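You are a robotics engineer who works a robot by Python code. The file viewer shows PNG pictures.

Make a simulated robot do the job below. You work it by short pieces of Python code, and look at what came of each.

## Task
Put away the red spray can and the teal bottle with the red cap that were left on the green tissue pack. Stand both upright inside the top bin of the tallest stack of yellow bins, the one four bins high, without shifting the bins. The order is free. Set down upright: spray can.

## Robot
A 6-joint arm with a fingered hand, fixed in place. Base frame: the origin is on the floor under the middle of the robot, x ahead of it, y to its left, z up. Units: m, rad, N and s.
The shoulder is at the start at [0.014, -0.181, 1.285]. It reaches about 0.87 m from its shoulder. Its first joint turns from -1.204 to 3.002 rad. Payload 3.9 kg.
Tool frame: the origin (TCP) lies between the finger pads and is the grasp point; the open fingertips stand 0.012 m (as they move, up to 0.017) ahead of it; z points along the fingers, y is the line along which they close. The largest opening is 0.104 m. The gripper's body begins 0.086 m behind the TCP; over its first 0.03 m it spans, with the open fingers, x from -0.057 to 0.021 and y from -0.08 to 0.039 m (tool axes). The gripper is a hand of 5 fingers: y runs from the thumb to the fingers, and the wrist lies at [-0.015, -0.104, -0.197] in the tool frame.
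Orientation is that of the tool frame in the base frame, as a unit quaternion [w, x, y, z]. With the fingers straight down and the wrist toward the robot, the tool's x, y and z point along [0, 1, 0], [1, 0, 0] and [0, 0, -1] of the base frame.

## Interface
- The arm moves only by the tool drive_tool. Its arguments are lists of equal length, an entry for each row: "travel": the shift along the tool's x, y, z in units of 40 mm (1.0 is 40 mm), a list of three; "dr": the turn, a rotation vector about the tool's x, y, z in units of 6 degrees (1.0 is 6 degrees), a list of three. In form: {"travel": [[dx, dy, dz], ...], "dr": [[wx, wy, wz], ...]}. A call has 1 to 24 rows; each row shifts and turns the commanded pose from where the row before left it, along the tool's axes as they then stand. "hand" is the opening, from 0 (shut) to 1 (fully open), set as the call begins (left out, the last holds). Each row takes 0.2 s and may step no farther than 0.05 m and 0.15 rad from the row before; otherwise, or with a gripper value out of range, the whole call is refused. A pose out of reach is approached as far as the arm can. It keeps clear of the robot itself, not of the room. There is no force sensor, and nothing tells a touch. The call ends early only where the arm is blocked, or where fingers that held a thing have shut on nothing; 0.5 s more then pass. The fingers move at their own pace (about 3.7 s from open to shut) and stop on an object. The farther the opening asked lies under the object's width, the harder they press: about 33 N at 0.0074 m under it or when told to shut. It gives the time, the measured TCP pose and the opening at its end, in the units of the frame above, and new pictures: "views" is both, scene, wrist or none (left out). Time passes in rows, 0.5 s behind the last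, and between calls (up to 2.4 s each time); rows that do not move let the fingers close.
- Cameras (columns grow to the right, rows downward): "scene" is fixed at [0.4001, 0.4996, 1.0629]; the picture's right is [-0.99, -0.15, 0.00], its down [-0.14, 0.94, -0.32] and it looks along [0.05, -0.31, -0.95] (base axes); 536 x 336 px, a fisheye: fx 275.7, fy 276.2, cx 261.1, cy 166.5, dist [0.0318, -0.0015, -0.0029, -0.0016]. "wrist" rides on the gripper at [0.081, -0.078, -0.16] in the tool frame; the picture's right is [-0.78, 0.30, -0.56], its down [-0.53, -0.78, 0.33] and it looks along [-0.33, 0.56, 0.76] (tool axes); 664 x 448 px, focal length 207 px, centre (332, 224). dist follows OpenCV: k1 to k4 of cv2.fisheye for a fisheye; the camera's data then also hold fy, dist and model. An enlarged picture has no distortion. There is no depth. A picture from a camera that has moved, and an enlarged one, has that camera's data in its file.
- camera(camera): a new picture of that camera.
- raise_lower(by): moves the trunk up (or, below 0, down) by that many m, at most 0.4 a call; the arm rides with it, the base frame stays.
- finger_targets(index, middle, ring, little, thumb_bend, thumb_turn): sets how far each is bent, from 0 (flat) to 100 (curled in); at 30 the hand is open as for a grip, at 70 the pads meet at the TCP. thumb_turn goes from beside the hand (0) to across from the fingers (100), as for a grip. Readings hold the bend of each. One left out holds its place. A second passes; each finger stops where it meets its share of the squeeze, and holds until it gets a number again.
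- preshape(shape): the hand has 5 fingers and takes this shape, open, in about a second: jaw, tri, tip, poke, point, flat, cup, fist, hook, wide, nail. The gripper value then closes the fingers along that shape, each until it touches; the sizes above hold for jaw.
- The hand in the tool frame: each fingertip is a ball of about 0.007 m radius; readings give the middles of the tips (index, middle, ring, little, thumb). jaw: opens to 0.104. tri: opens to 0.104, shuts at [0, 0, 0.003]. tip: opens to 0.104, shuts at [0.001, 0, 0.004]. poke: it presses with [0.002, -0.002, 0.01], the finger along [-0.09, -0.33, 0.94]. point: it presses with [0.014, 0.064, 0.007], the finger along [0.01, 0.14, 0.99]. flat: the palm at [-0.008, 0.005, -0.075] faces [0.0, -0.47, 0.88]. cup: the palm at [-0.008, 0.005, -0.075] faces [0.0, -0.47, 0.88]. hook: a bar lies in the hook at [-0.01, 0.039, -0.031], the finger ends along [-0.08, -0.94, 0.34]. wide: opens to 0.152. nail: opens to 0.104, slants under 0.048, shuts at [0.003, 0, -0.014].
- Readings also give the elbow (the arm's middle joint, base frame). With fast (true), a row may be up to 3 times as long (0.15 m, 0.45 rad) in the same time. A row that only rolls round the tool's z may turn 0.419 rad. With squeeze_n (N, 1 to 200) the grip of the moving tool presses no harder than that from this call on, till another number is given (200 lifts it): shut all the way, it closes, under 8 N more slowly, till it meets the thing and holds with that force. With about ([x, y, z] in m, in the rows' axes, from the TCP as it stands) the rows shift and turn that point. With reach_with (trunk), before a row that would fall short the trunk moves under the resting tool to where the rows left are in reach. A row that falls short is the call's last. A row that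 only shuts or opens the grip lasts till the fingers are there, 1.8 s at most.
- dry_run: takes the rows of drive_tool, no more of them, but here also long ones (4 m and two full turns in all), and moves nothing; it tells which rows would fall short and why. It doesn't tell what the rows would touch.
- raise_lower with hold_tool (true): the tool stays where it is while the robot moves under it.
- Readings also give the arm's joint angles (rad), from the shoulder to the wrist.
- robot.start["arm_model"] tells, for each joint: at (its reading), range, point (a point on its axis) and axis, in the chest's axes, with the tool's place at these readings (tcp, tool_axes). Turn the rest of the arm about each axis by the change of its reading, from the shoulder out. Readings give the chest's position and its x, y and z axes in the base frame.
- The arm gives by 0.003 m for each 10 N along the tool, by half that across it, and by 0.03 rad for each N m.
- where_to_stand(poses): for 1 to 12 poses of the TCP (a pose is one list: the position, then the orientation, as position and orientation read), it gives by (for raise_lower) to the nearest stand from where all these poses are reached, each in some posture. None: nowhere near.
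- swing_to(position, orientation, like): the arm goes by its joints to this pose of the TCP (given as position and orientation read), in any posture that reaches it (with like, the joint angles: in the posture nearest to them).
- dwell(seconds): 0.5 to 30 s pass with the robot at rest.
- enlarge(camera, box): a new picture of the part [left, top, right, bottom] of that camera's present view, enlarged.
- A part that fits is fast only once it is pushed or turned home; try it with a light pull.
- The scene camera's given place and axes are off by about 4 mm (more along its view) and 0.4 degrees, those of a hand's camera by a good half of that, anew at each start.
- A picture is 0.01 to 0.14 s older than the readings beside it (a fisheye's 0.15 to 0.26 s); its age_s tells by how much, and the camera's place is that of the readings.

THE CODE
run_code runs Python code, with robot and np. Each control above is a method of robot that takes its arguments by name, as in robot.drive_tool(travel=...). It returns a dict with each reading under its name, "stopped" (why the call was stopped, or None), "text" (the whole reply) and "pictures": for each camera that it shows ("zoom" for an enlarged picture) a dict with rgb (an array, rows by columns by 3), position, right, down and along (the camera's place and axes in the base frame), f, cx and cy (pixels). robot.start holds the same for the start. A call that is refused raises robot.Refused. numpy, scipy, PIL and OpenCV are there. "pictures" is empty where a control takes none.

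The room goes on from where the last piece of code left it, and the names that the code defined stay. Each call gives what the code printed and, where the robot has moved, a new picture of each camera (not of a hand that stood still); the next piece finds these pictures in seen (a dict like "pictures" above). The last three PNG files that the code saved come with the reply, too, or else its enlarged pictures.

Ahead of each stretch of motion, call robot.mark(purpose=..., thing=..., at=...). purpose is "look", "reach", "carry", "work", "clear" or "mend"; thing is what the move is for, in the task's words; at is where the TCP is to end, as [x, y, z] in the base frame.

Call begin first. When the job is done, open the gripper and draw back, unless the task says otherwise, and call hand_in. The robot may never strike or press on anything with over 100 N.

Request:
begin()

```text
The code runs in /workdir/runs/start0.
t: 0.0
position: [0.291, -0.3295, 0.8717]
orientation: [0.0, 0.707, 0.708, 0.0]
finger_gap: 0.1036
shape: jaw
bend: [30.0, 30.0, 30.0, 30.0, 30.0, 97.0]
fingertips: [[0.0065, 0.0575, 0.0029], [-0.0117, 0.059, 0.0037], [-0.0284, 0.0585, 0.0005], [-0.0426, 0.0572, -0.0195], [0.0003, -0.0594, 0.002]]
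joint angles: [-0.824, 1.093, 0.0, 2.328, 0.106, -0.803, 1.014]
elbow: [-0.079, -0.4775, 1.1612]
trunk travel left (down, up): [-0.388, 0.069]
chest position: [-0.0279, -0.0054, 1.2839]
chest axes: [[0.9999, 0.0004, -0.0132], [-0.0004, 1.0, 0.0036], [0.0132, -0.0036, 0.9999]]
at 0 s; pictures: scene, wrist
```

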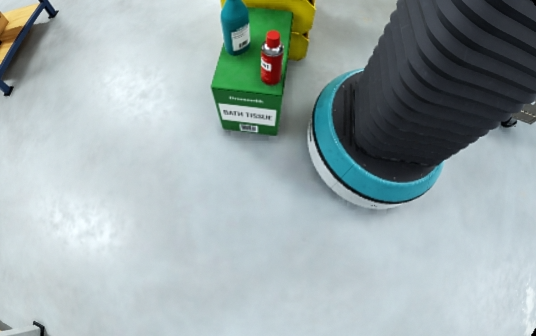

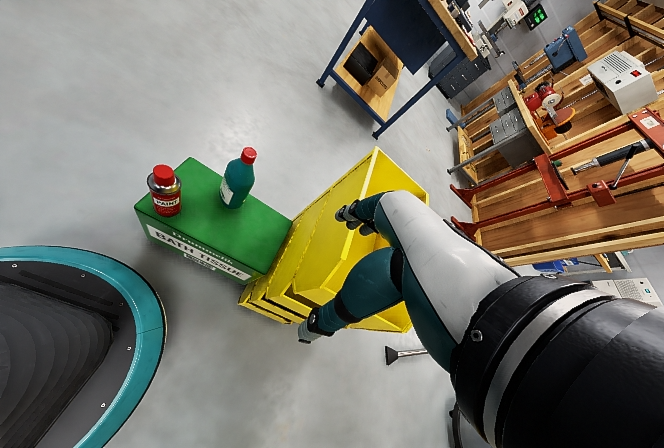

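```python
import json
s=robot.start
for k,v in s.items():
    if k not in('pictures',): print(k, v)
for c,p in s['pictures'].items():
    print(c,{k:v for k,v in p.items() if k!='rgb'})
from PIL import Image
r=robot.enlarge(camera='scene',box=[190,0,340,150])
print(r['text']); 
Z1=r['pictures']['zoom']; print({k:v for k,v in Z1.items() if k!='rgb'},Z1['rgb'].shape)
r=robot.enlarge(camera='wrist',box=[120,130,300,300])
Z2=r['pictures']['zoom']; print({k:v for k,v in Z2.items() if k!='rgb'},Z2['rgb'].shape)
r=robot.enlarge(camera='wrist',box=[230,130,450,350])
Z3=r['pictures']['zoom']; print({k:v for k,v in Z3.items() if k!='rgb'},Z3['rgb'].shape)
```

```text
stopped None
text t: 0.0
position: [0.291, -0.3295, 0.8717]
orientation: [0.0, 0.707, 0.708, 0.0]
finger_gap: 0.1036
shape: jaw
bend: [30.0, 30.0, 30.0, 30.0, 30.0, 97.0]
fingertips: [[0.0065, 0.0575, 0.0029], [-0.0117, 0.059, 0.0037], [-0.0284, 0.0585, 0.0005], [-0.0426, 0.0572, -0.0195], [0.0003, -0.0594, 0.002]]
joint angles: [-0.824, 1.093, 0.0, 2.328, 0.106, -0.803, 1.014]
elbow: [-0.079, -0.4775, 1.1612]
trunk travel left (down, up): [-0.388, 0.069]
chest position: [-0.0279, -0.0054, 1.2839]
chest axes: [[0.9999, 0.0004, -0.0132], [-0.0004, 1.0, 0.0036], [0.0132, -0.0036, 0.9999]]
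t 0.0
position [0.291, -0.3295, 0.8717]
orientation [0.0, 0.707, 0.708, 0.0]
finger_gap 0.1036
shape jaw
bend [30.0, 30.0, 30.0, 30.0, 30.0, 97.0]
fingertips [[0.0065, 0.0575, 0.0029], [-0.0117, 0.059, 0.0037], [-0.0284, 0.0585, 0.0005], [-0.0426, 0.0572, -0.0195], [0.0003, -0.0594, 0.002]]
joint angles [-0.824, 1.093, 0.0, 2.328, 0.106, -0.803, 1.014]
elbow [-0.079, -0.4775, 1.1612]
trunk travel left (down, up) [-0.388, 0.069]
chest position [-0.0279, -0.0054, 1.2839]
chest axes [[0.9999, 0.0004, -0.0132], [-0.0004, 1.0, 0.0036], [0.0132, -0.0036, 0.9999]]
arm_model {'at': [-0.82397, 1.09258, 0.0, 2.32862, 0.10681, -0.80233, 1.01473], 'range': [[-1.15192, 2.96706], [-0.40143, 2.56563], [0.0, 0.0], [0.03491, 2.51327], [-2.86234, 2.86234], [-2.00713, 2.00713], [-3.00197, 3.00197]], 'point': [[0.0409, -0.107, 0.0015], [0.0409, -0.1767, 0.0017], [0.0074, -0.265, -0.029], [-0.0506, -0.471, -0.1226], [0.0263, -0.4312, -0.1755], [0.2173, -0.3381, -0.2093], [0.2509, -0.3383, -0.2527]], 'axis': [[0.0, -1.0, 0.0036], [-0.6788, 0.0027, 0.7343], [0.0, 0.0, 0.0], [0.6519, -0.4581, 0.6043], [0.7253, 0.6091, -0.3208], [0.6718, -0.5245, 0.5231], [0.6123, -0.0043, -0.7906]], 'slides': [False, False, False, False, False, False, False], 'tcp': [0.3243, -0.3242, -0.4052], 'tool_axes': [[-0.0005, 1.0, -0.0059], [0.9999, 0.0006, 0.0132], [0.0132, -0.0059, -0.9999]]}
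scene {'position': array([0.4001, 0.4996, 1.0629]), 'right': array([-0.9887, -0.15  ,  0.    ]), 'down': array([-0.1424,  0.9382, -0.3154]), 'along': array([ 0.0473, -0.3118, -0.949 ]), 'f': 275.7, 'cx': 261.1, 'cy': 166.5, 'fy': 276.2, 'dist': array([ 0.0318, -0.0015, -0.0029, -0.0016]), 'model': 'fisheye', 'age_s': 0.201}
wrist {'position': array([ 0.215 , -0.2505,  1.031 ]), 'right': array([ 0.2957, -0.7762,  0.5569]), 'down': array([-0.7764, -0.5349, -0.3332]), 'along': array([ 0.5565, -0.3339, -0.7609]), 'f': 207.3, 'cx': 332.0, 'cy': 224.0, 'age_s': 0.028}
3.04 times; it has an f, cx and cy of its own
{'position': array([0.4001, 0.4996, 1.0629]), 'right': array([-0.9887, -0.15  ,  0.    ]), 'down': array([-0.1424,  0.9382, -0.3154]), 'along': array([ 0.0473, -0.3118, -0.949 ]), 'f': 838.0, 'cx': 253.5, 'cy': 585.8, 'age_s': 0.201} (536, 536, 3)
{'position': array([ 0.215 , -0.2505,  1.031 ]), 'right': array([ 0.2957, -0.7762,  0.5569]), 'down': array([-0.7764, -0.5349, -0.3332]), 'along': array([ 0.5565, -0.3339, -0.7609]), 'f': 546.4, 'cx': 653.5, 'cy': 247.7, 'age_s': 0.028} (448, 664, 3)
{'position': array([ 0.215 , -0.2505,  1.031 ]), 'right': array([ 0.2957, -0.7762,  0.5569]), 'down': array([-0.7764, -0.5349, -0.3332]), 'along': array([ 0.5565, -0.3339, -0.7609]), 'f': 422.2, 'cx': 315.7, 'cy': 191.4, 'age_s': 0.028} (448, 664, 3)
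at 0 s; pictures: 002_zoom.png, 003_zoom.png, 004_zoom.png
```

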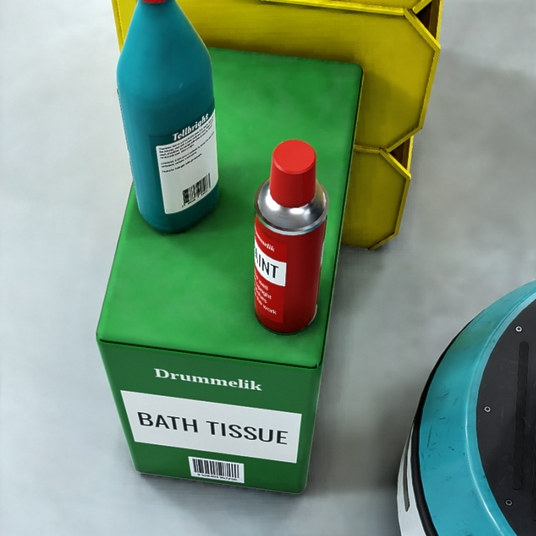

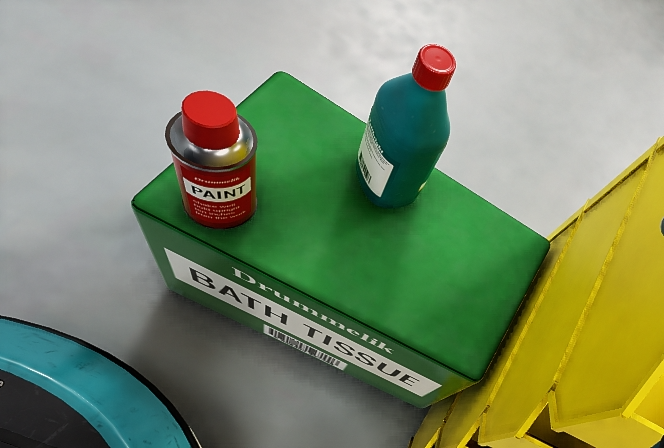

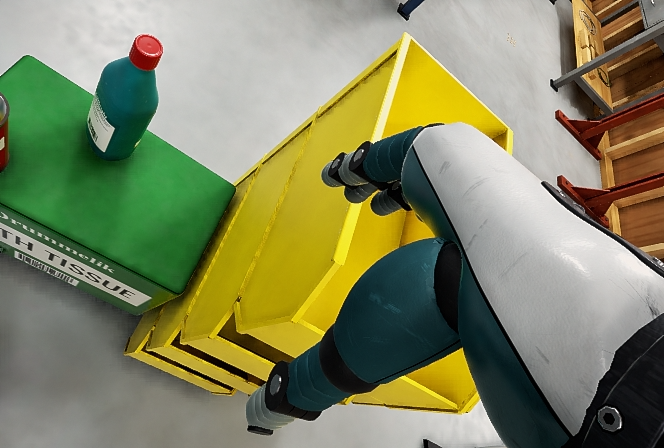

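```python
import cv2
from scipy.spatial.transform import Rotation as Rot
def ray(P,u,v):
    if P.get('model')=='fisheye':
        K=np.array([[P['f'],0,P['cx']],[0,P['fy'],P['cy']],[0,0,1]])
        x,y=cv2.fisheye.undistortPoints(np.array([[[u,v]]],float),K,np.array(P['dist']))[0,0]
    else:
        x=(u-P['cx'])/P['f'];y=(v-P['cy'])/P.get('fy',P['f'])
    d=x*np.array(P['right'])+y*np.array(P['down'])+np.array(P['along'])
    return np.array(P['position']),d/np.linalg.norm(d)
def proj(P,X):
    X=np.atleast_2d(np.array(X,float))-P['position']
    c=np.stack([X@P['right'],X@P['down'],X@P['along']],1)
    if P.get('model')=='fisheye':
        K=np.array([[P['f'],0,P['cx']],[0,P['fy'],P['cy']],[0,0,1]])
        return cv2.fisheye.distortPoints((c[:,:2]/c[:,2:])[None],K,np.array(P['dist']))[0]
    return np.stack([c[:,0]/c[:,2]*P['f']+P['cx'],c[:,1]/c[:,2]*P['f']+P['cy']],1)
def tri(*obs):
    A=np.zeros((3,3));b=np.zeros(3);R=[ray(*o) for o in obs]
    for o,d in R:
        M=np.eye(3)-np.outer(d,d);A+=M;b+=M@o
    X=np.linalg.solve(A,b)
    return X.round(4),[round(float(np.linalg.norm(np.cross(X-o,d))),4) for o,d in R]
def onz(P,u,v,z):
    o,d=ray(P,u,v);return (o+d*(z-o[2])/d[2]).round(4)
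print('cancap',tri((Z1,294,156),(Z2,208,108)))
print('pack corner',tri((Z1,97,339),(Z2,280,70)))
print('pack corner',tri((Z1,321,367),(Z2,131,202)))
print('pack corner',tri((Z1,361,64),(Z2,480,379)))
print('pack bottom corner',tri((Z1,303,494),(Z2,170,290)))
def zoom(cam,box):
    return robot.enlarge(camera=cam,box=box)['pictures']['zoom']
Z4=zoom('scene',[210,0,300,90])
Z5=zoom('wrist',[135,140,270,230])
Z6=zoom('scene',[255,0,335,80])
```

```text
cancap (array([ 0.4492, -0.053 ,  0.5186]), [0.0011, 0.0011])
pack corner (array([0.6396, 0.0079, 0.3104]), [0.0012, 0.0012])
pack corner (array([0.4057, 0.0068, 0.313 ]), [0.0015, 0.0015])
pack corner (array([ 0.4083, -0.4013,  0.3216]), [0.0009, 0.0009])
pack bottom corner (array([ 0.4056,  0.0029, -0.0096]), [0.0003, 0.0003])
at 0 s; pictures: 005_zoom.png, 006_zoom.png, 007_zoom.png
```

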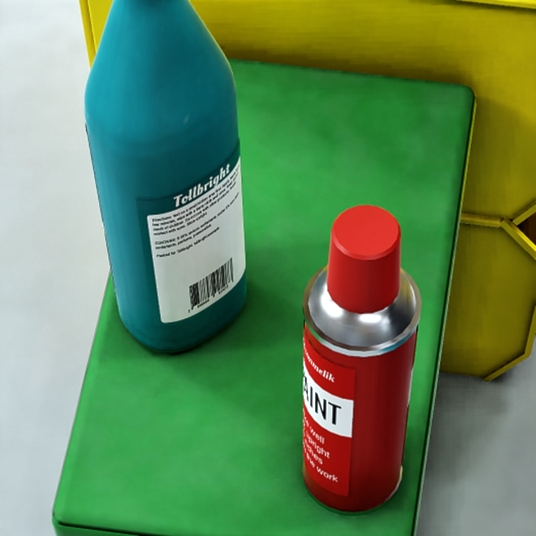

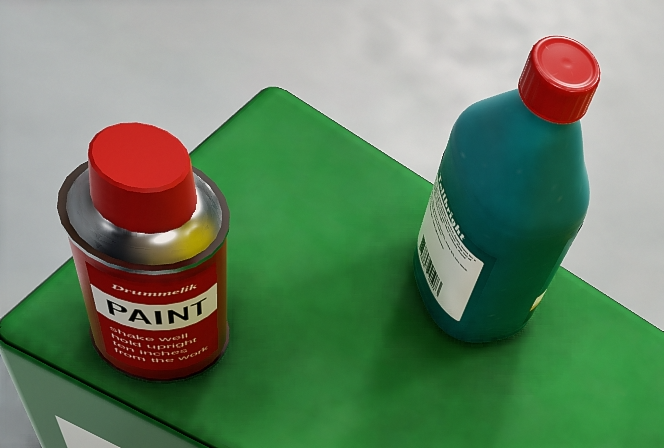

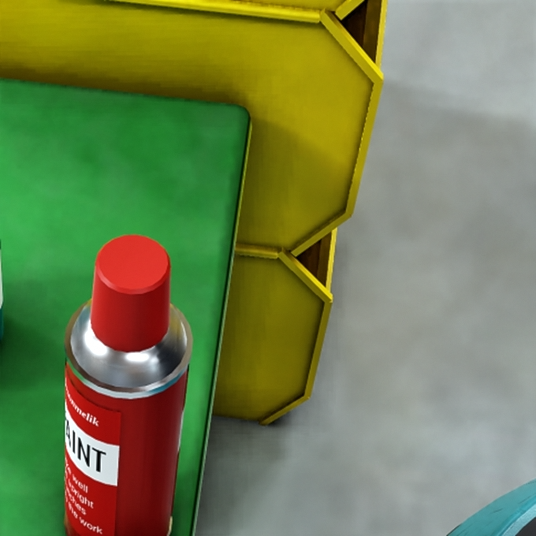

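```python
Z7=zoom('wrist',[230,250,350,335])
Z8=zoom('wrist',[320,135,440,225])
Z9=zoom('wrist',[320,270,440,350])
```

```text
at 0 s; pictures: 008_zoom.png, 009_zoom.png, 010_zoom.png
```

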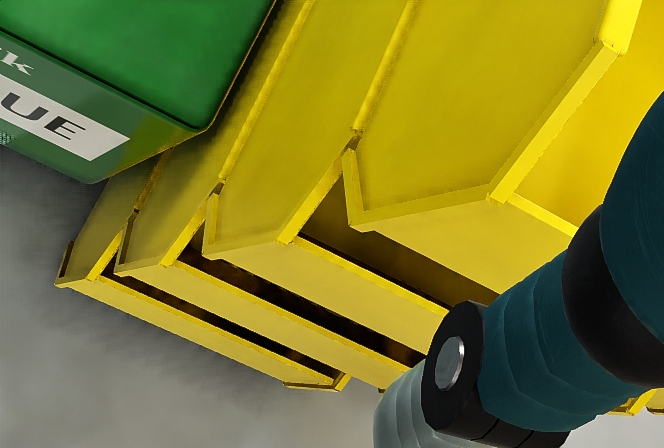

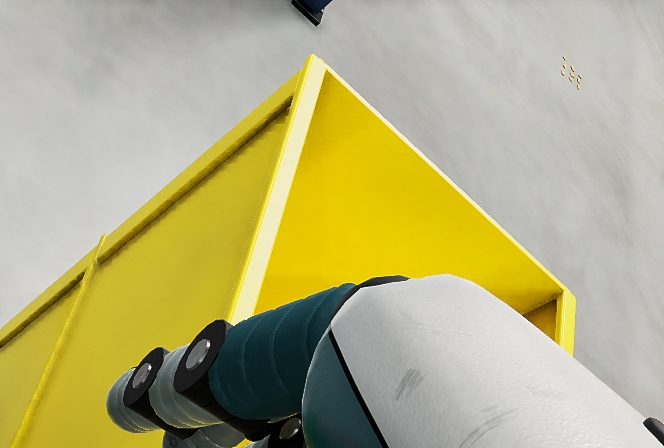

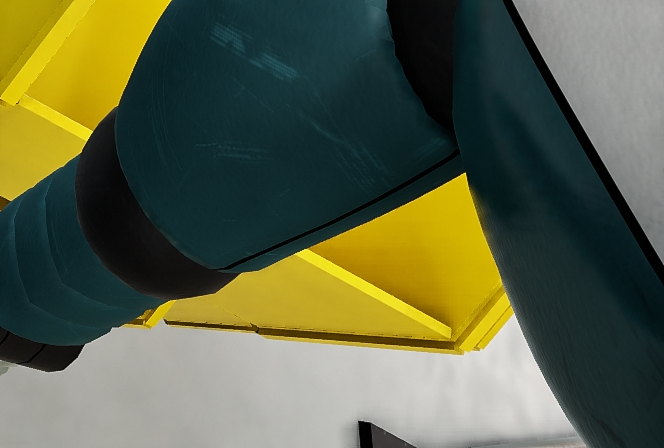

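```python
print('b1 low',tri((Z6,265,422),(Z7,70,243)))
print('b1 lowfront',tri((Z6,309,397),(Z7,56,285)))
print('b1 lip',tri((Z6,331,299),(Z7,88,279)))
print('b2 lowfront',tri((Z6,352,214),(Z7,115,272)))
print('b2 lip',tri((Z6,382,79),(Z7,163,263)))
print('b2 top',tri((Z6,325,13),(Z7,217,183)))
def ony(P,u,v,y):
    o,d=ray(P,u,v);return (o+d*(y-o[1])/d[1]).round(4)
def onx(P,u,v,x):
    o,d=ray(P,u,v);return (o+d*(x-o[0])/d[0]).round(4)
for y in(-0.41,-0.42,-0.43):
    print(y)
    for n,(P,u,v) in dict(b1lip=(Z7,88,279),b2lip=(Z7,163,263),b3lip=(Z7,279,241),b4lip=(Z7,488,197),b4low=(Z7,345,152),b4lf=(Z7,349,226),b4top=(Z7,598,38),b4back=(Z8,311,54),b3back=(Z8,103,235)).items():
        print(' ',n,ony(P,u,v,y))
```

```text
b1 low (array([ 0.3565, -0.4111,  0.0091]), [0.0002, 0.0002])
b1 lowfront (array([ 0.3216, -0.4124,  0.044 ]), [0.0012, 0.0012])
b1 lip (array([ 0.3216, -0.4123,  0.1534]), [0.0013, 0.0013])
b2 lowfront (array([ 0.3212, -0.4102,  0.2369]), [0.0007, 0.0007])
b2 lip (array([ 0.3216, -0.4109,  0.3444]), [0.0008, 0.0008])
b2 top (array([ 0.366 , -0.4086,  0.3862]), [0.0019, 0.0019])
-0.41
  b1lip [ 0.3191 -0.41    0.164 ]
  b2lip [ 0.3203 -0.41    0.3474]
  b3lip [ 0.3202 -0.41    0.5309]
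  b4lip [ 0.3216 -0.41    0.7141]
  b4low [ 0.3586 -0.41    0.5656]
  b4lf [ 0.3209 -0.41    0.6062]
  b4top [ 0.372  -0.41    0.7512]
  b4back [ 0.7059 -0.41    0.7522]
  b3back [ 0.7039 -0.41    0.5609]
-0.42
  b1lip [ 0.3256 -0.42    0.1097]
  b2lip [ 0.3269 -0.42    0.3045]
  b3lip [ 0.3268 -0.42    0.4995]
  b4lip [ 0.3283 -0.42    0.6942]
  b4low [ 0.3676 -0.42    0.5364]
  b4lf [ 0.3275 -0.42    0.5796]
  b4top [ 0.3819 -0.42    0.7337]
  b4back [ 0.7367 -0.42    0.7347]
  b3back [ 0.7345 -0.42    0.5314]
-0.43
  b1lip [ 0.3321 -0.43    0.0553]
  b2lip [ 0.3335 -0.43    0.2616]
  b3lip [ 0.3334 -0.43    0.4682]
  b4lip [ 0.335  -0.43    0.6743]
  b4low [ 0.3766 -0.43    0.5072]
  b4lf [ 0.3342 -0.43    0.553 ]
  b4top [ 0.3917 -0.43    0.7161]
  b4back [ 0.7675 -0.43    0.7172]
  b3back [ 0.7652 -0.43    0.5019]
at 0 s; pictures: none, as the robot has not moved
```

```python
for z in (0.75,0.76):
    print(z,'back near',onz(Z8,311,54,z),'inner',onz(Z8,326,68,z),'back far',onz(Z8,575,297,z),onz(Z8,563,290,z), 'front top',onz(Z7,598,38,z),onz(Z7,626,54,z))
for z in (0.71,0.72):
    print(z,'lip far',onz(Z9,463,353,z),onz(Z9,452,330,z),'lip near',onz(Z7,488,197,z),onz(Z7,512,195,z))
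# bottle
print('label corners')
print(tri((Z4,161,323),(Z5,418,258)))
print(tri((Z4,246,271),(Z5,459,321)))
print(tri((Z4,147,215),(Z5,436,181)))
print(tri((Z4,241,166),(Z5,483,262)))
print('barcode',tri((Z4,191,307),(Z5,419,250)),tri((Z4,233,259),(Z5,443,283)))
for z in(0.55,0.57,0.59,0.61): print(z,onz(Z5,565,63,z),np.linalg.norm(onz(Z5,531,56,z)-onz(Z5,599,72,z)))
print('base',onz(Z4,170,354,.317),onz(Z4,122,325,.317),onz(Z4,243,310,.317),onz(Z5,480,343,.317),onz(Z5,420,300,.317),onz(Z5,528,320,.317))
print('can', tri((Z4,365,232),(Z5,139,157)))
print(robot.start['arm_model'])
```

```text
0.75 back near [ 0.7097 -0.4112  0.75  ] inner [ 0.7098 -0.4225  0.75  ] back far [ 0.7132 -0.6349  0.75  ] [ 0.7097 -0.6236  0.75  ] front top [ 0.3727 -0.4107  0.75  ] [ 0.3732 -0.4226  0.75  ]
0.76 back near [ 0.6921 -0.4055  0.76  ] inner [ 0.6922 -0.4164  0.76  ] back far [ 0.6954 -0.6212  0.76  ] [ 0.6921 -0.6103  0.76  ] front top [ 0.3671 -0.405   0.76  ] [ 0.3676 -0.4165  0.76  ]
0.71 lip far [ 0.3226 -0.632   0.71  ] [ 0.3283 -0.6248  0.71  ] lip near [ 0.323 -0.412  0.71 ] [ 0.3275 -0.4202  0.71  ]
0.72 lip far [ 0.3192 -0.6201  0.72  ] [ 0.3247 -0.6131  0.72  ] lip near [ 0.3196 -0.407   0.72  ] [ 0.324  -0.4149  0.72  ]
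label corners
(array([ 0.5834, -0.136 ,  0.3342]), [0.0108, 0.0108])
(array([ 0.5409, -0.1803,  0.3487]), [0.0006, 0.0006])
(array([ 0.5834, -0.1312,  0.4292]), [0.0088, 0.0088])
(array([ 0.541 , -0.1791,  0.4337]), [0.0001, 0.0001])
barcode (array([ 0.5681, -0.1361,  0.3572]), [0.0027, 0.0027]) (array([ 0.5451, -0.162 ,  0.3765]), [0.0009, 0.0009])
0.55 [ 0.6081 -0.1624  0.55  ] 0.03543585754571207
0.57 [ 0.5918 -0.1661  0.57  ] 0.03394186205852587
0.59 [ 0.5755 -0.1698  0.59  ] 0.032553033652794945
0.61 [ 0.5591 -0.1734  0.61  ] 0.031026601489689453
base [ 0.5878 -0.1323  0.317 ] [ 0.6251 -0.1516  0.317 ] [ 0.5443 -0.1769  0.317 ] [ 0.5493 -0.1962  0.317 ] [ 0.5539 -0.1495  0.317 ] [ 0.5841 -0.2123  0.317 ]
can (array([ 0.4496, -0.0536,  0.5175]), [0.0014, 0.0014])
{'at': [-0.82397, 1.09258, 0.0, 2.32862, 0.10681, -0.80233, 1.01473], 'range': [[-1.15192, 2.96706], [-0.40143, 2.56563], [0.0, 0.0], [0.03491, 2.51327], [-2.86234, 2.86234], [-2.00713, 2.00713], [-3.00197, 3.00197]], 'point': [[0.0409, -0.107, 0.0015], [0.0409, -0.1767, 0.0017], [0.0074, -0.265, -0.029], [-0.0506, -0.471, -0.1226], [0.0263, -0.4312, -0.1755], [0.2173, -0.3381, -0.2093], [0.2509, -0.3383, -0.2527]], 'axis': [[0.0, -1.0, 0.0036], [-0.6788, 0.0027, 0.7343], [0.0, 0.0, 0.0], [0.6519, -0.4581, 0.6043], [0.7253, 0.6091, -0.3208], [0.6718, -0.5245, 0.5231], [0.6123, -0.0043, -0.7906]], 'slides': [False, False, False, False, False, False, False], 'tcp': [0.3243, -0.3242, -0.4052], 'tool_axes': [[-0.0005, 1.0, -0.0059], [0.9999, 0.0006, 0.0132], [0.0132, -0.0059, -0.9999]]}
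at 0 s; pictures: none, as the robot has not moved
```

```python
from scipy.optimize import least_squares
AM=robot.start['arm_model']
def fk(q,chest_p,chest_ax):
    R=np.eye(3);t=np.zeros(3);pts=[]
    for i in range(7):
        p=np.array(AM['point'][i]);a=np.array(AM['axis'][i])
        pts.append(R@p+t)
        if np.linalg.norm(a)<.5: continue
        Ri=Rot.from_rotvec(a/np.linalg.norm(a)*(q[i]-AM['at'][i])).as_matrix()
        t=R@(p-Ri@p)+t;R=R@Ri
    C=np.array(chest_ax).T;cp=np.array(chest_p)
    return C@(R@np.array(AM['tcp'])+t)+cp, C@R@np.array(AM['tool_axes']).T,[C@p+cp for p in pts]
IDX=[0,1,3,4,5,6]
def ik(p,R,cp,ca,q0):
    lo=np.array(AM['range'])[IDX,0];hi=np.array(AM['range'])[IDX,1]
    def f(x):
        q=np.zeros(7);q[IDX]=x
        P,Rr,_=fk(q,cp,ca)
        return np.r_[P-p,0.2*Rot.from_matrix(Rr@R.T).as_rotvec()]
    s=least_squares(f,np.clip(np.array(q0)[IDX],lo+1e-3,hi-1e-3),bounds=(lo,hi))
    q=np.zeros(7);q[IDX]=s.x
    return q,np.linalg.norm(s.fun)
R0=np.array([[0,1,0],[1,0,0],[0,0,-1.]]).T
def Ryaw(d): return Rot.from_euler('z',d,degrees=True).as_matrix()@R0
def quat(R):
    x,y,z,w=Rot.from_matrix(R).as_quat();return [w,x,y,z]
def mat(q): return Rot.from_quat([q[1],q[2],q[3],q[0]]).as_matrix()
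S=robot.start
print(fk(S['joint angles'],S['chest position'],S['chest axes'])[:2])
poses={'can':[.449,-.053,.50],'canup':[.449,-.3,.98],'canover':[.45,-.52,.98],'canplace':[.45,-.52,.75],'bot':[.582,-.169,.57],'botup':[.582,-.3,1.04],'botover':[.59,-.52,1.04],'botplace':[.59,-.52,.82]}
for yaw in (0,):
    print(robot.where_to_stand(poses=[list(p)+quat(Ryaw(yaw)) for p in poses.values()])['text'])
for dz in (0,-0.1,-0.15,-0.2,-0.25):
    print('dz',dz)
    for n,p in poses.items():
        q,e=ik(np.array(p),Ryaw(0),np.array(S['chest position'])+[0,0,dz],S['chest axes'],S['joint angles'])
        print('  ',n,q.round(2),round(e,4))
```

```text
(array([ 0.29116801, -0.32850357,  0.87319222]), array([[-1.42787374e-03,  9.99973445e-01, -1.70214881e-04],
       [ 1.00001321e+00,  1.40171086e-03, -4.46328375e-03],
       [-4.46077268e-03, -1.74590115e-04, -9.99988138e-01]]))
by: None
dz 0
   can [ 0.47 -0.13  0.    0.28  2.01  0.13 -2.04] 0.0371
   canup [-0.79  2.17  0.    2.15  0.21 -0.51  1.99] 0.0
   canover [-0.46  1.68  0.    1.77  1.27 -0.47  0.46] 0.0
   canplace [ 0.16  0.67  0.    1.18  0.88 -0.79 -0.34] 0.0
   bot [ 0.63 -0.07  0.    0.18 -0.17 -0.11  0.16] 0.0572
   botup [-0.85  2.57  0.    1.69  0.28 -0.07  2.29] 0.0034
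   botover [-0.91  2.35  0.    1.45  1.6  -0.01  0.75] 0.0265
   botplace [ 0.96  0.51  0.    0.31  0.71 -0.79 -0.7 ] 0.0018
dz -0.1
   can [ 0.19 -0.28  0.    0.72 -0.84 -0.34  0.68] 0.0
   canup [-0.42  2.12  0.    2.31  0.78 -0.61  1.49] 0.0
   canover [ 0.01  1.53  0.    1.79  1.39 -0.98  0.26] 0.0093
   canplace [ 0.03  0.88  0.    1.51  0.91 -0.91 -0.06] 0.0
   bot [ 0.56 -0.1   0.    0.57 -0.21 -0.48  0.18] 0.0
   botup [-0.59  2.57  0.    1.88  0.95 -0.14  1.64] 0.0176
   botover [-0.77  2.52  0.    1.17  2.86 -0.48 -0.38] 0.015
   botplace [ 0.76  0.59  0.    0.94  0.65 -1.15 -0.37] 0.0
dz -0.15
   can [ 0.09 -0.35  0.    1.07 -0.59 -0.55  0.32] 0.0
   canup [-0.26  2.18  0.    2.33  1.04 -0.62  1.34] 0.0
   canover [ 0.15  1.54  0.    1.79  1.43 -1.11  0.24] 0.0073
   canplace [-0.01  1.02  0.    1.63  0.98 -0.93  0.06] 0.0
   bot [ 0.46 -0.11  0.    0.93 -0.16 -0.74  0.1 ] 0.0
   botup [-0.47  2.57  0.    1.92  1.12 -0.17  1.49] 0.029
   botover [-0.71  2.53  0.    1.12  2.86 -0.6  -0.37] 0.0134
   botplace [-1.15  2.33  0.    1.22  0.9   0.23  1.46] 0.0118
dz -0.2
   can [ 0.04 -0.4   0.    1.32 -0.49 -0.72  0.14] 0.0037
   canup [-0.13  2.3   0.    2.31  1.32 -0.57  1.2 ] 0.0
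   canover [ 0.29  1.55  0.    1.79  1.46 -1.22  0.24] 0.0005
   canplace [-0.69  1.8   0.    1.73  1.13 -0.24  0.68] 0.0
   bot [ 0.43 -0.12  0.    1.15 -0.15 -0.92  0.06] 0.0
   botup [-0.36  2.57  0.    1.95  1.24 -0.18  1.38] 0.0423
   botover [-0.66  2.56  0.    1.05  2.86 -0.71 -0.36] 0.0145
   botplace [-1.11  2.3   0.    1.05  0.36  0.42  1.98] 0.0
dz -0.25
   can [ 0.04 -0.4   0.    1.51 -0.33 -0.91 -0.01] 0.0208
   canup [-0.05  2.49  0.    2.26  1.7  -0.48  0.97] 0.0
   canover [ 0.74  1.2   0.    1.73  1.21 -1.71  0.15] 0.0
   canplace [-0.23  1.51  0.    1.79  1.26 -0.72  0.33] 0.0011
   bot [ 0.43 -0.14  0.    1.32 -0.15 -1.09  0.04] 0.0
   botup [-0.27  2.57  0.    1.97  1.32 -0.2   1.31] 0.0572
   botover [-0.59  2.57  0.    1.01  2.86 -0.78 -0.36] 0.0201
   botplace [-0.89  2.52  0.    1.23  2.86 -0.32 -0.36] 0.0212
at 0 s; pictures: scene, wrist
```

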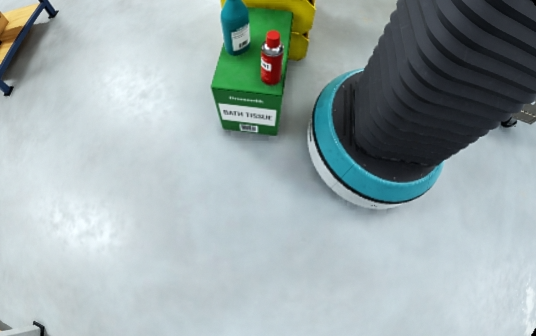

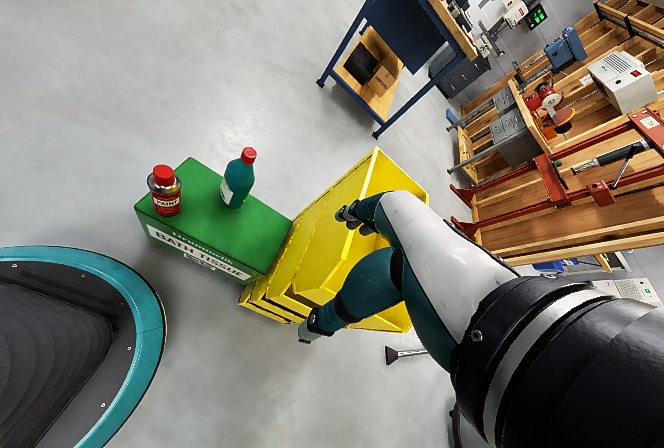

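```python
def circ(c,z,a,b=None,yaw=0,n=48):
    b=a if b is None else b
    t=np.linspace(0,2*np.pi,n);cy,sy=np.cos(yaw),np.sin(yaw)
    x=a*np.cos(t);y=b*np.sin(t)
    return np.stack([c[0]+cy*x-sy*y,c[1]+sy*x+cy*y,np.full(n,z)],1)
def overlay(P,curves,name,sc=2,col=(255,255,0)):
    im=cv2.resize(np.ascontiguousarray(P['rgb']).astype(np.uint8),None,fx=sc,fy=sc,interpolation=cv2.INTER_CUBIC)
    for c in curves:
        uv=proj(P,c)*sc
        cv2.polylines(im,[np.round(uv*16).astype(np.int32)],False,col,1,cv2.LINE_AA,4)
    Image.fromarray(im).save(name)
cc=(.4496,-.0536);bc=(.582,-.169)
cur=[circ(cc,.5175,.018),circ(cc,.480,.020),circ(cc,.463,.033),circ(cc,.318,.033),circ(bc,.582,.0165),circ(bc,.558,.0175),circ(bc,.32,.036,.046),circ(bc,.48,.036,.046)]
overlay(Z4,cur,'a.png');overlay(Z5,cur,'b.png');overlay(Z1,cur,'c.png')
```

```text
at 0 s; pictures: a.png, b.png, c.png
```

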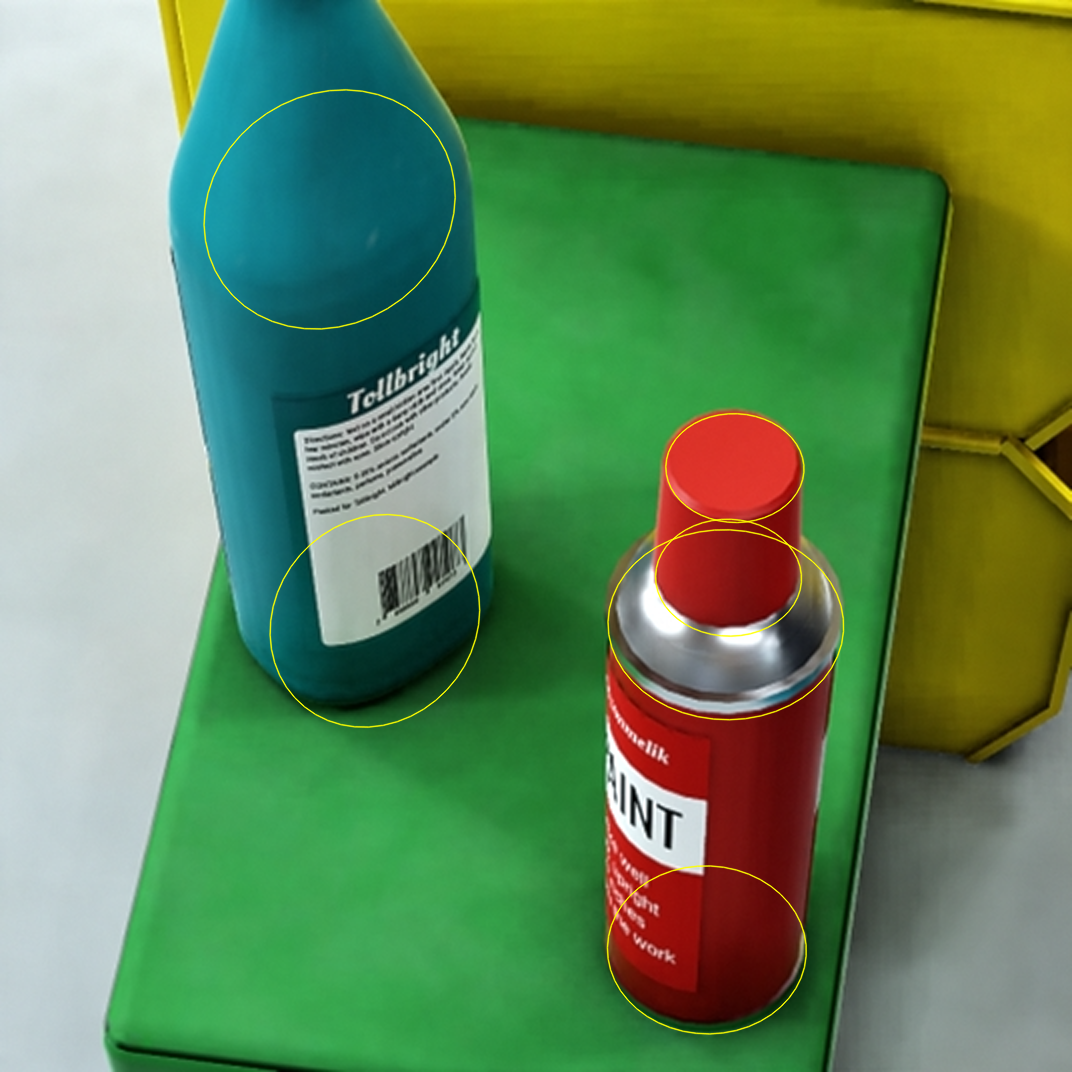

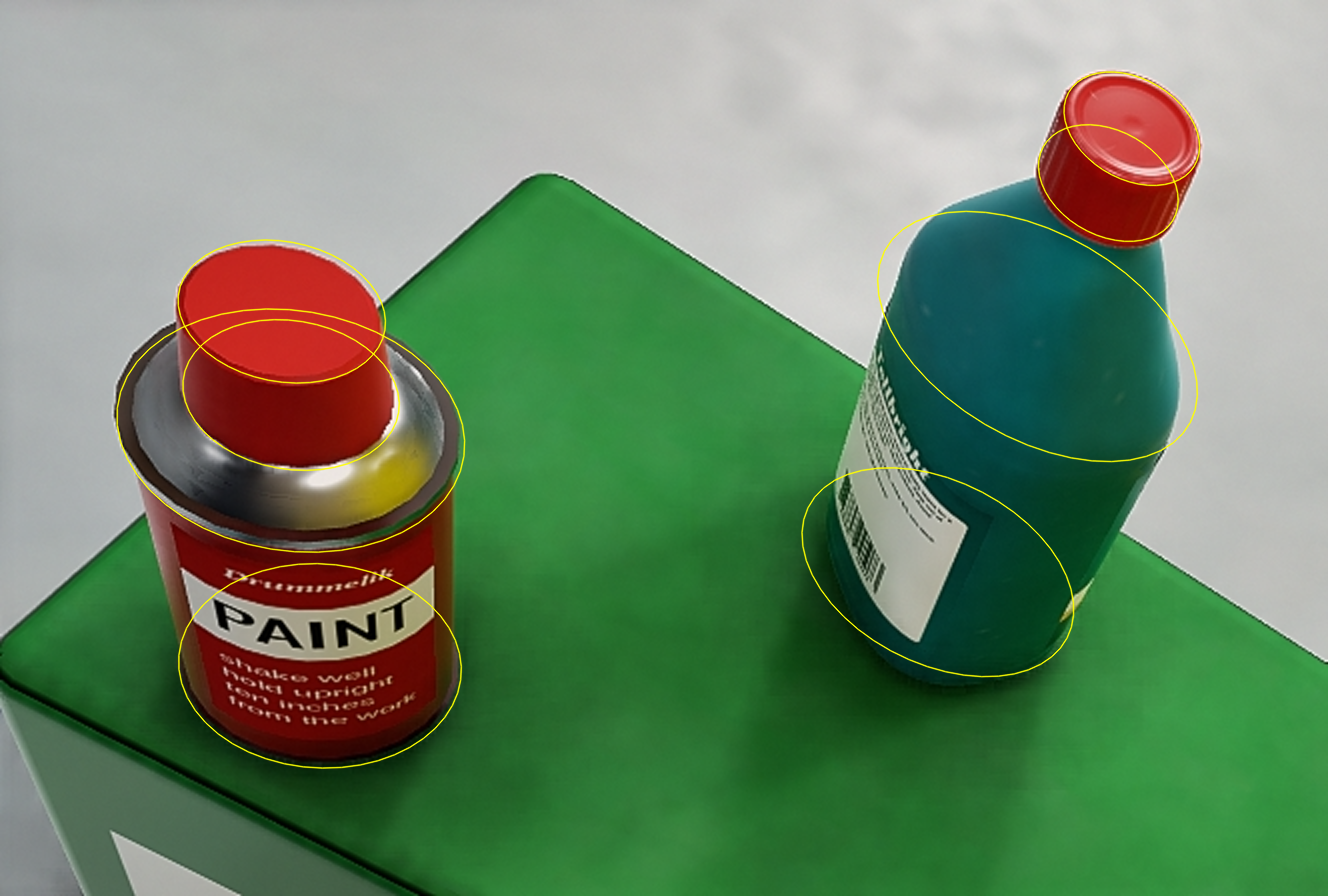

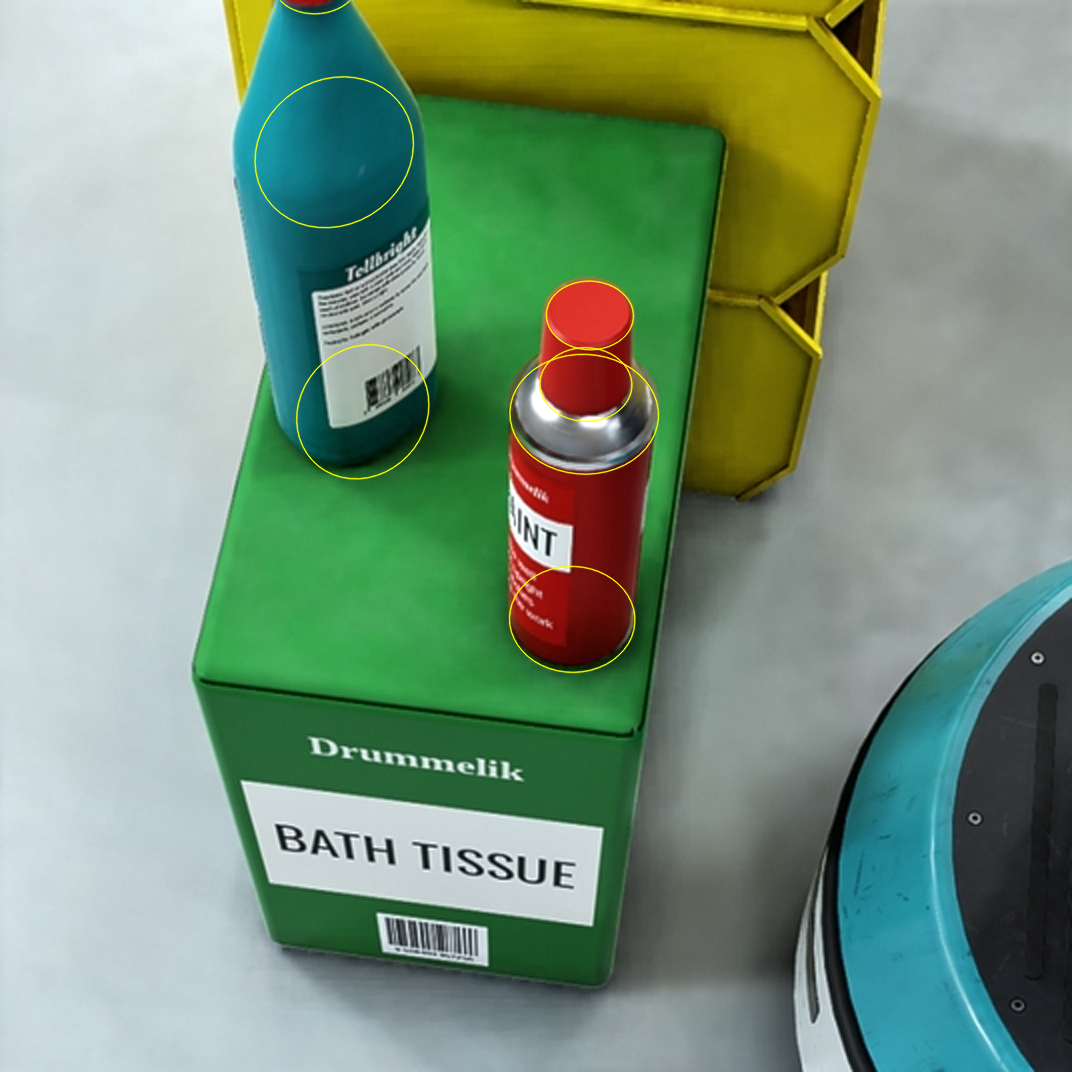

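```python
PT=np.array(AM['point'])[IDX];AX=np.array(AM['axis'])[IDX];AX/=np.linalg.norm(AX,axis=1)[:,None]
AT=np.array(AM['at'])[IDX];LO=np.array(AM['range'])[IDX,0];HI=np.array(AM['range'])[IDX,1]
KS=[np.array([[0,-a[2],a[1]],[a[2],0,-a[0]],[-a[1],a[0],0]]) for a in AX];K2=[k@k for k in KS]
TCP0=np.array(AM['tcp']);TA=Rot.from_matrix(np.array(AM['tool_axes']).T).as_matrix()
CP=np.array(S['chest position']);CA=Rot.from_matrix(np.array(S['chest axes']).T).as_matrix()
I3=np.eye(3)
def fk6(q,dz=0):
    R=CA.copy();t=CP+[0,0,dz];ps=np.zeros((6,3));ax=np.zeros((6,3))
    for i in range(6):
        ps[i]=R@PT[i]+t;ax[i]=R@AX[i];d=q[i]-AT[i]
        Ri=I3+np.sin(d)*KS[i]+(1-np.cos(d))*K2[i]
        t=R@(PT[i]-Ri@PT[i])+t;R=R@Ri
    p=R@TCP0+t
    J=np.vstack([np.cross(ax,p-ps).T,0.25*ax.T])
    return p,R@TA,J,ps
def ik6(p,R,dz,q0,it=40):
    q=np.array(q0,float)
    for _ in range(it):
        P,Rr,J,ps=fk6(q,dz)
        e=np.r_[p-P,0.25*cv2.Rodrigues(R@Rr.T)[0].ravel()]
        n=np.linalg.norm(e)
        if n<2e-4:break
        d=J.T@np.linalg.solve(J@J.T+(1e-5+0.02*n*n)*np.eye(6),e)
        m=np.abs(d).max()
        if m>.4:d*=.4/m
        q=np.clip(q+d,LO,HI)
    return q,n,np.linalg.svd(J,compute_uv=False)[-1],np.sign(np.linalg.det(J))
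def Rg(yaw,th=0,pit=0):
    # th: lean about tool y (index side up); pit: lean about tool x (fingers forward)
    return Ryaw(yaw)@Rot.from_euler('x',-pit,degrees=True).as_matrix()@Rot.from_euler('y',th,degrees=True).as_matrix()
print(Rg(0,30).round(2),Rg(0,0,10).round(2))
print(ik6(np.array(S['position']),R0,0,AT))
seeds=[AT,np.array([.3,0,1.2,-.2,-.9,0]),np.array([.6,.8,1.5,.9,-1.4,-.2])]
def best(p,R,dz):
    b=None
    for s in seeds:
        q,n,sv,sg=ik6(np.array(p),R,dz,s,25)
        if n<1e-3 and sg==SG:
            m=min((q-LO).min(),(HI-q).min())
            sc=min(sv,m*0.2)
            if b is None or sc>b[0]: b=(sc,q)
            break
    return b
SG=ik6(np.array(S['position']),R0,0,AT)[3]
import time;t0=time.time()
yaws=list(range(-30,121,15))
for th in (0,25,45):
  for dz in (0.05,-0.1,-0.2):
    print('th',th,'dz',dz,yaws)
    for n,p in poses.items():
        print('   %9s'%n,' '.join('%3d'%(b[0]*1000) if (b:=best(p,Rg(y,th),dz)) else '  .' for y in yaws))
print(time.time()-t0)
```

```text
[[ 0.    1.    0.  ]
 [ 0.87  0.    0.5 ]
 [ 0.5   0.   -0.87]] [[ 0.    0.98  0.17]
 [ 1.    0.    0.  ]
 [ 0.    0.17 -0.98]]
(array([-0.83343425,  1.10616584,  2.31974152,  0.09831418, -0.78653139,
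        1.03563892]), np.float64(7.744816090154352e-05), np.float64(0.008393536807574231), np.float64(-1.0))
th 0 dz 0.05 [-30, -15, 0, 15, 30, 45, 60, 75, 90, 105, 120]
         can   .   .   .   .   .   .   .   .   .   .   .
       canup  80  83  77  74  75  21  28  15   2   .   .
     canover  62  53  50  52  18  56  49  30   .   .   .
    canplace  73  61  51  31   .   .   .   .   .   .   .
         bot   .   .   .   .   .   .   .   .   .   .   .
       botup  86  88  89  87  80  67  48  28  13   .   .
     botover  86  80  68  50   7   .   .   .   .   .   .
    botplace   .   .   .   .   .   .   .   .   .   .   .
th 0 dz -0.1 [-30, -15, 0, 15, 30, 45, 60, 75, 90, 105, 120]
         can  17  22  23  26  35  44  52   3   .   .   .
       canup   .   .  12  46  49  57  47  14   .   .   8
     canover   .   .   .   .  32  47  25   .   .   .   .
    canplace  93  85  76  71  64  53  32   .   .   .   .
         bot  23  33  45  46  16   .   .   .   .   .   .
       botup  23  22  21  22   8   5   .   .   .   .   .
     botover  76  74  65  50  20   .   .   .   .   .   .
    botplace  82  74  60  35   .   .   .   .   .   .   .
th 0 dz -0.2 [-30, -15, 0, 15, 30, 45, 60, 75, 90, 105, 120]
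         can   .   .   .   7  19  32  41  48  50  50  33
       canup   .   .   .   .  18  20   5   .   .   .   .
     canover  24   .   2  25  41  19   .   .   .   .   .
    canplace  53  43  40  45  52  55  50  23   .   .   .
         bot  38  45  55  66  77  82  56   .   .   .   .
       botup   .   .   .   .   .   .   .   .   .   .   .
     botover  54  55  53  33   .   .   .   .   .   .   .
    botplace  86  80   9  53  20   .   .   .   .   .   .
th 25 dz 0.05 [-30, -15, 0, 15, 30, 45, 60, 75, 90, 105, 120]
         can   .   .   .   .   .   .   .   .   .   .   .
       canup  73  72  74  28  12  68  22   .   .   .   .
     canover  29  24  52  47  19   .   .   .   .   .   .
    canplace  36   .   .   .   .   .   .   .   .   .   .
         bot   .   .   .   .   .   .   .   .   .   .   .
       botup 112 112 107   4  70  38   .   .   .   .   .
     botover  73  51   .   .   .   .   .   .   .   .   .
    botplace   .   .   .   .   .   .   .   .   .   .   .
th 25 dz -0.1 [-30, -15, 0, 15, 30, 45, 60, 75, 90, 105, 120]
         can  13  32  49  51  12   .   .   .   .   .   .
       canup  29  21  27  45  63  39   .   .   .   .   .
     canover   .   .  20  44  26   .   .   .   .   .   .
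    canplace  59  60  54  27   .   .   .   .   .   .   .
         bot  38  46   .   .   .   .   .   .   .   .   .
       botup  43  52  30  21   9   1   .   .   .   .   .
     botover  69  54  15   .   .   .   .   .   .   .   .
    botplace  65  34   .   .   .   .   .   .   .   .   .
th 25 dz -0.2 [-30, -15, 0, 15, 30, 45, 60, 75, 90, 105, 120]
         can   4  18  36  51  62  67  55   .   .   .   .
       canup  27  22  30  47  50   6   .   .   .   .   .
     canover   .   .  26  42   .   .   .   .   .   .   .
    canplace   .  34  49  48  27   .   .   .   .   .   .
         bot  61  77  91  70  29   .   .   .   .   .   .
       botup   4  12  15  15   3   .   .   .   .   .   .
     botover  63  44   .   .   .   .   .   .   .   .   .
    botplace  18  54   .   .   .   .   .   .   .   .   .
th 45 dz 0.05 [-30, -15, 0, 15, 30, 45, 60, 75, 90, 105, 120]
         can   .   .   .   .   .   .   .   .   .   .   .
       canup  80  66  75  80  79  31   .   .   .   .   .
     canover  19  50  34   .   .   .   .   .   .   .   .
    canplace   .   .   .   .   .   .   .   .   .   .   .
         bot   .   .   .   .   .   .   .   .   .   .   .
       botup 103  97  86  64   .   .   .   .   .   .   .
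     botover  56   .   .   .   .   .   .   .   .   .   .
    botplace   .   .   .   .   .   .   .   .   .   .   .
th 45 dz -0.1 [-30, -15, 0, 15, 30, 45, 60, 75, 90, 105, 120]
         can  15  27  12   .   .   .   .   .   .   .   .
       canup   .   .  10  53  73  14   .   .   .   .   .
     canover   .   .  39  27   .   .   .   .   .   .   .
    canplace  46  43   .   .   .   .   .   .   .   .   .
         bot  24   .   .   .   .   .   .   .   .   .   .
       botup  88  23  41  24  23   .   .   .   .   .   .
     botover  57  35   .   .   .   .   .   .   .   .   .
    botplace  40   .   .   .   .   .   .   .   .   .   .
th 45 dz -0.2 [-30, -15, 0, 15, 30, 45, 60, 75, 90, 105, 120]
         can  27  51  71  76  56   .   .   .   .   .   .
       canup   .   .   .  48  58   .   .   .   .   .   .
     canover   .   .  36   6   .   .   .   .   .   .   .
    canplace  20  47  39   .   .   .   .   .   .   .   .
         bot  72  70  56   .   .   .   .   .   .   .   .
       botup  68  40  41  22   2   .   .   .   .   .   .
     botover  57  27   .   .   .   .   .   .   .   .   .
    botplace  59  14   .   .   .   .   .   .   .   .   .
4.660465240478516
at 0 s; pictures: none, as the robot has not moved
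```

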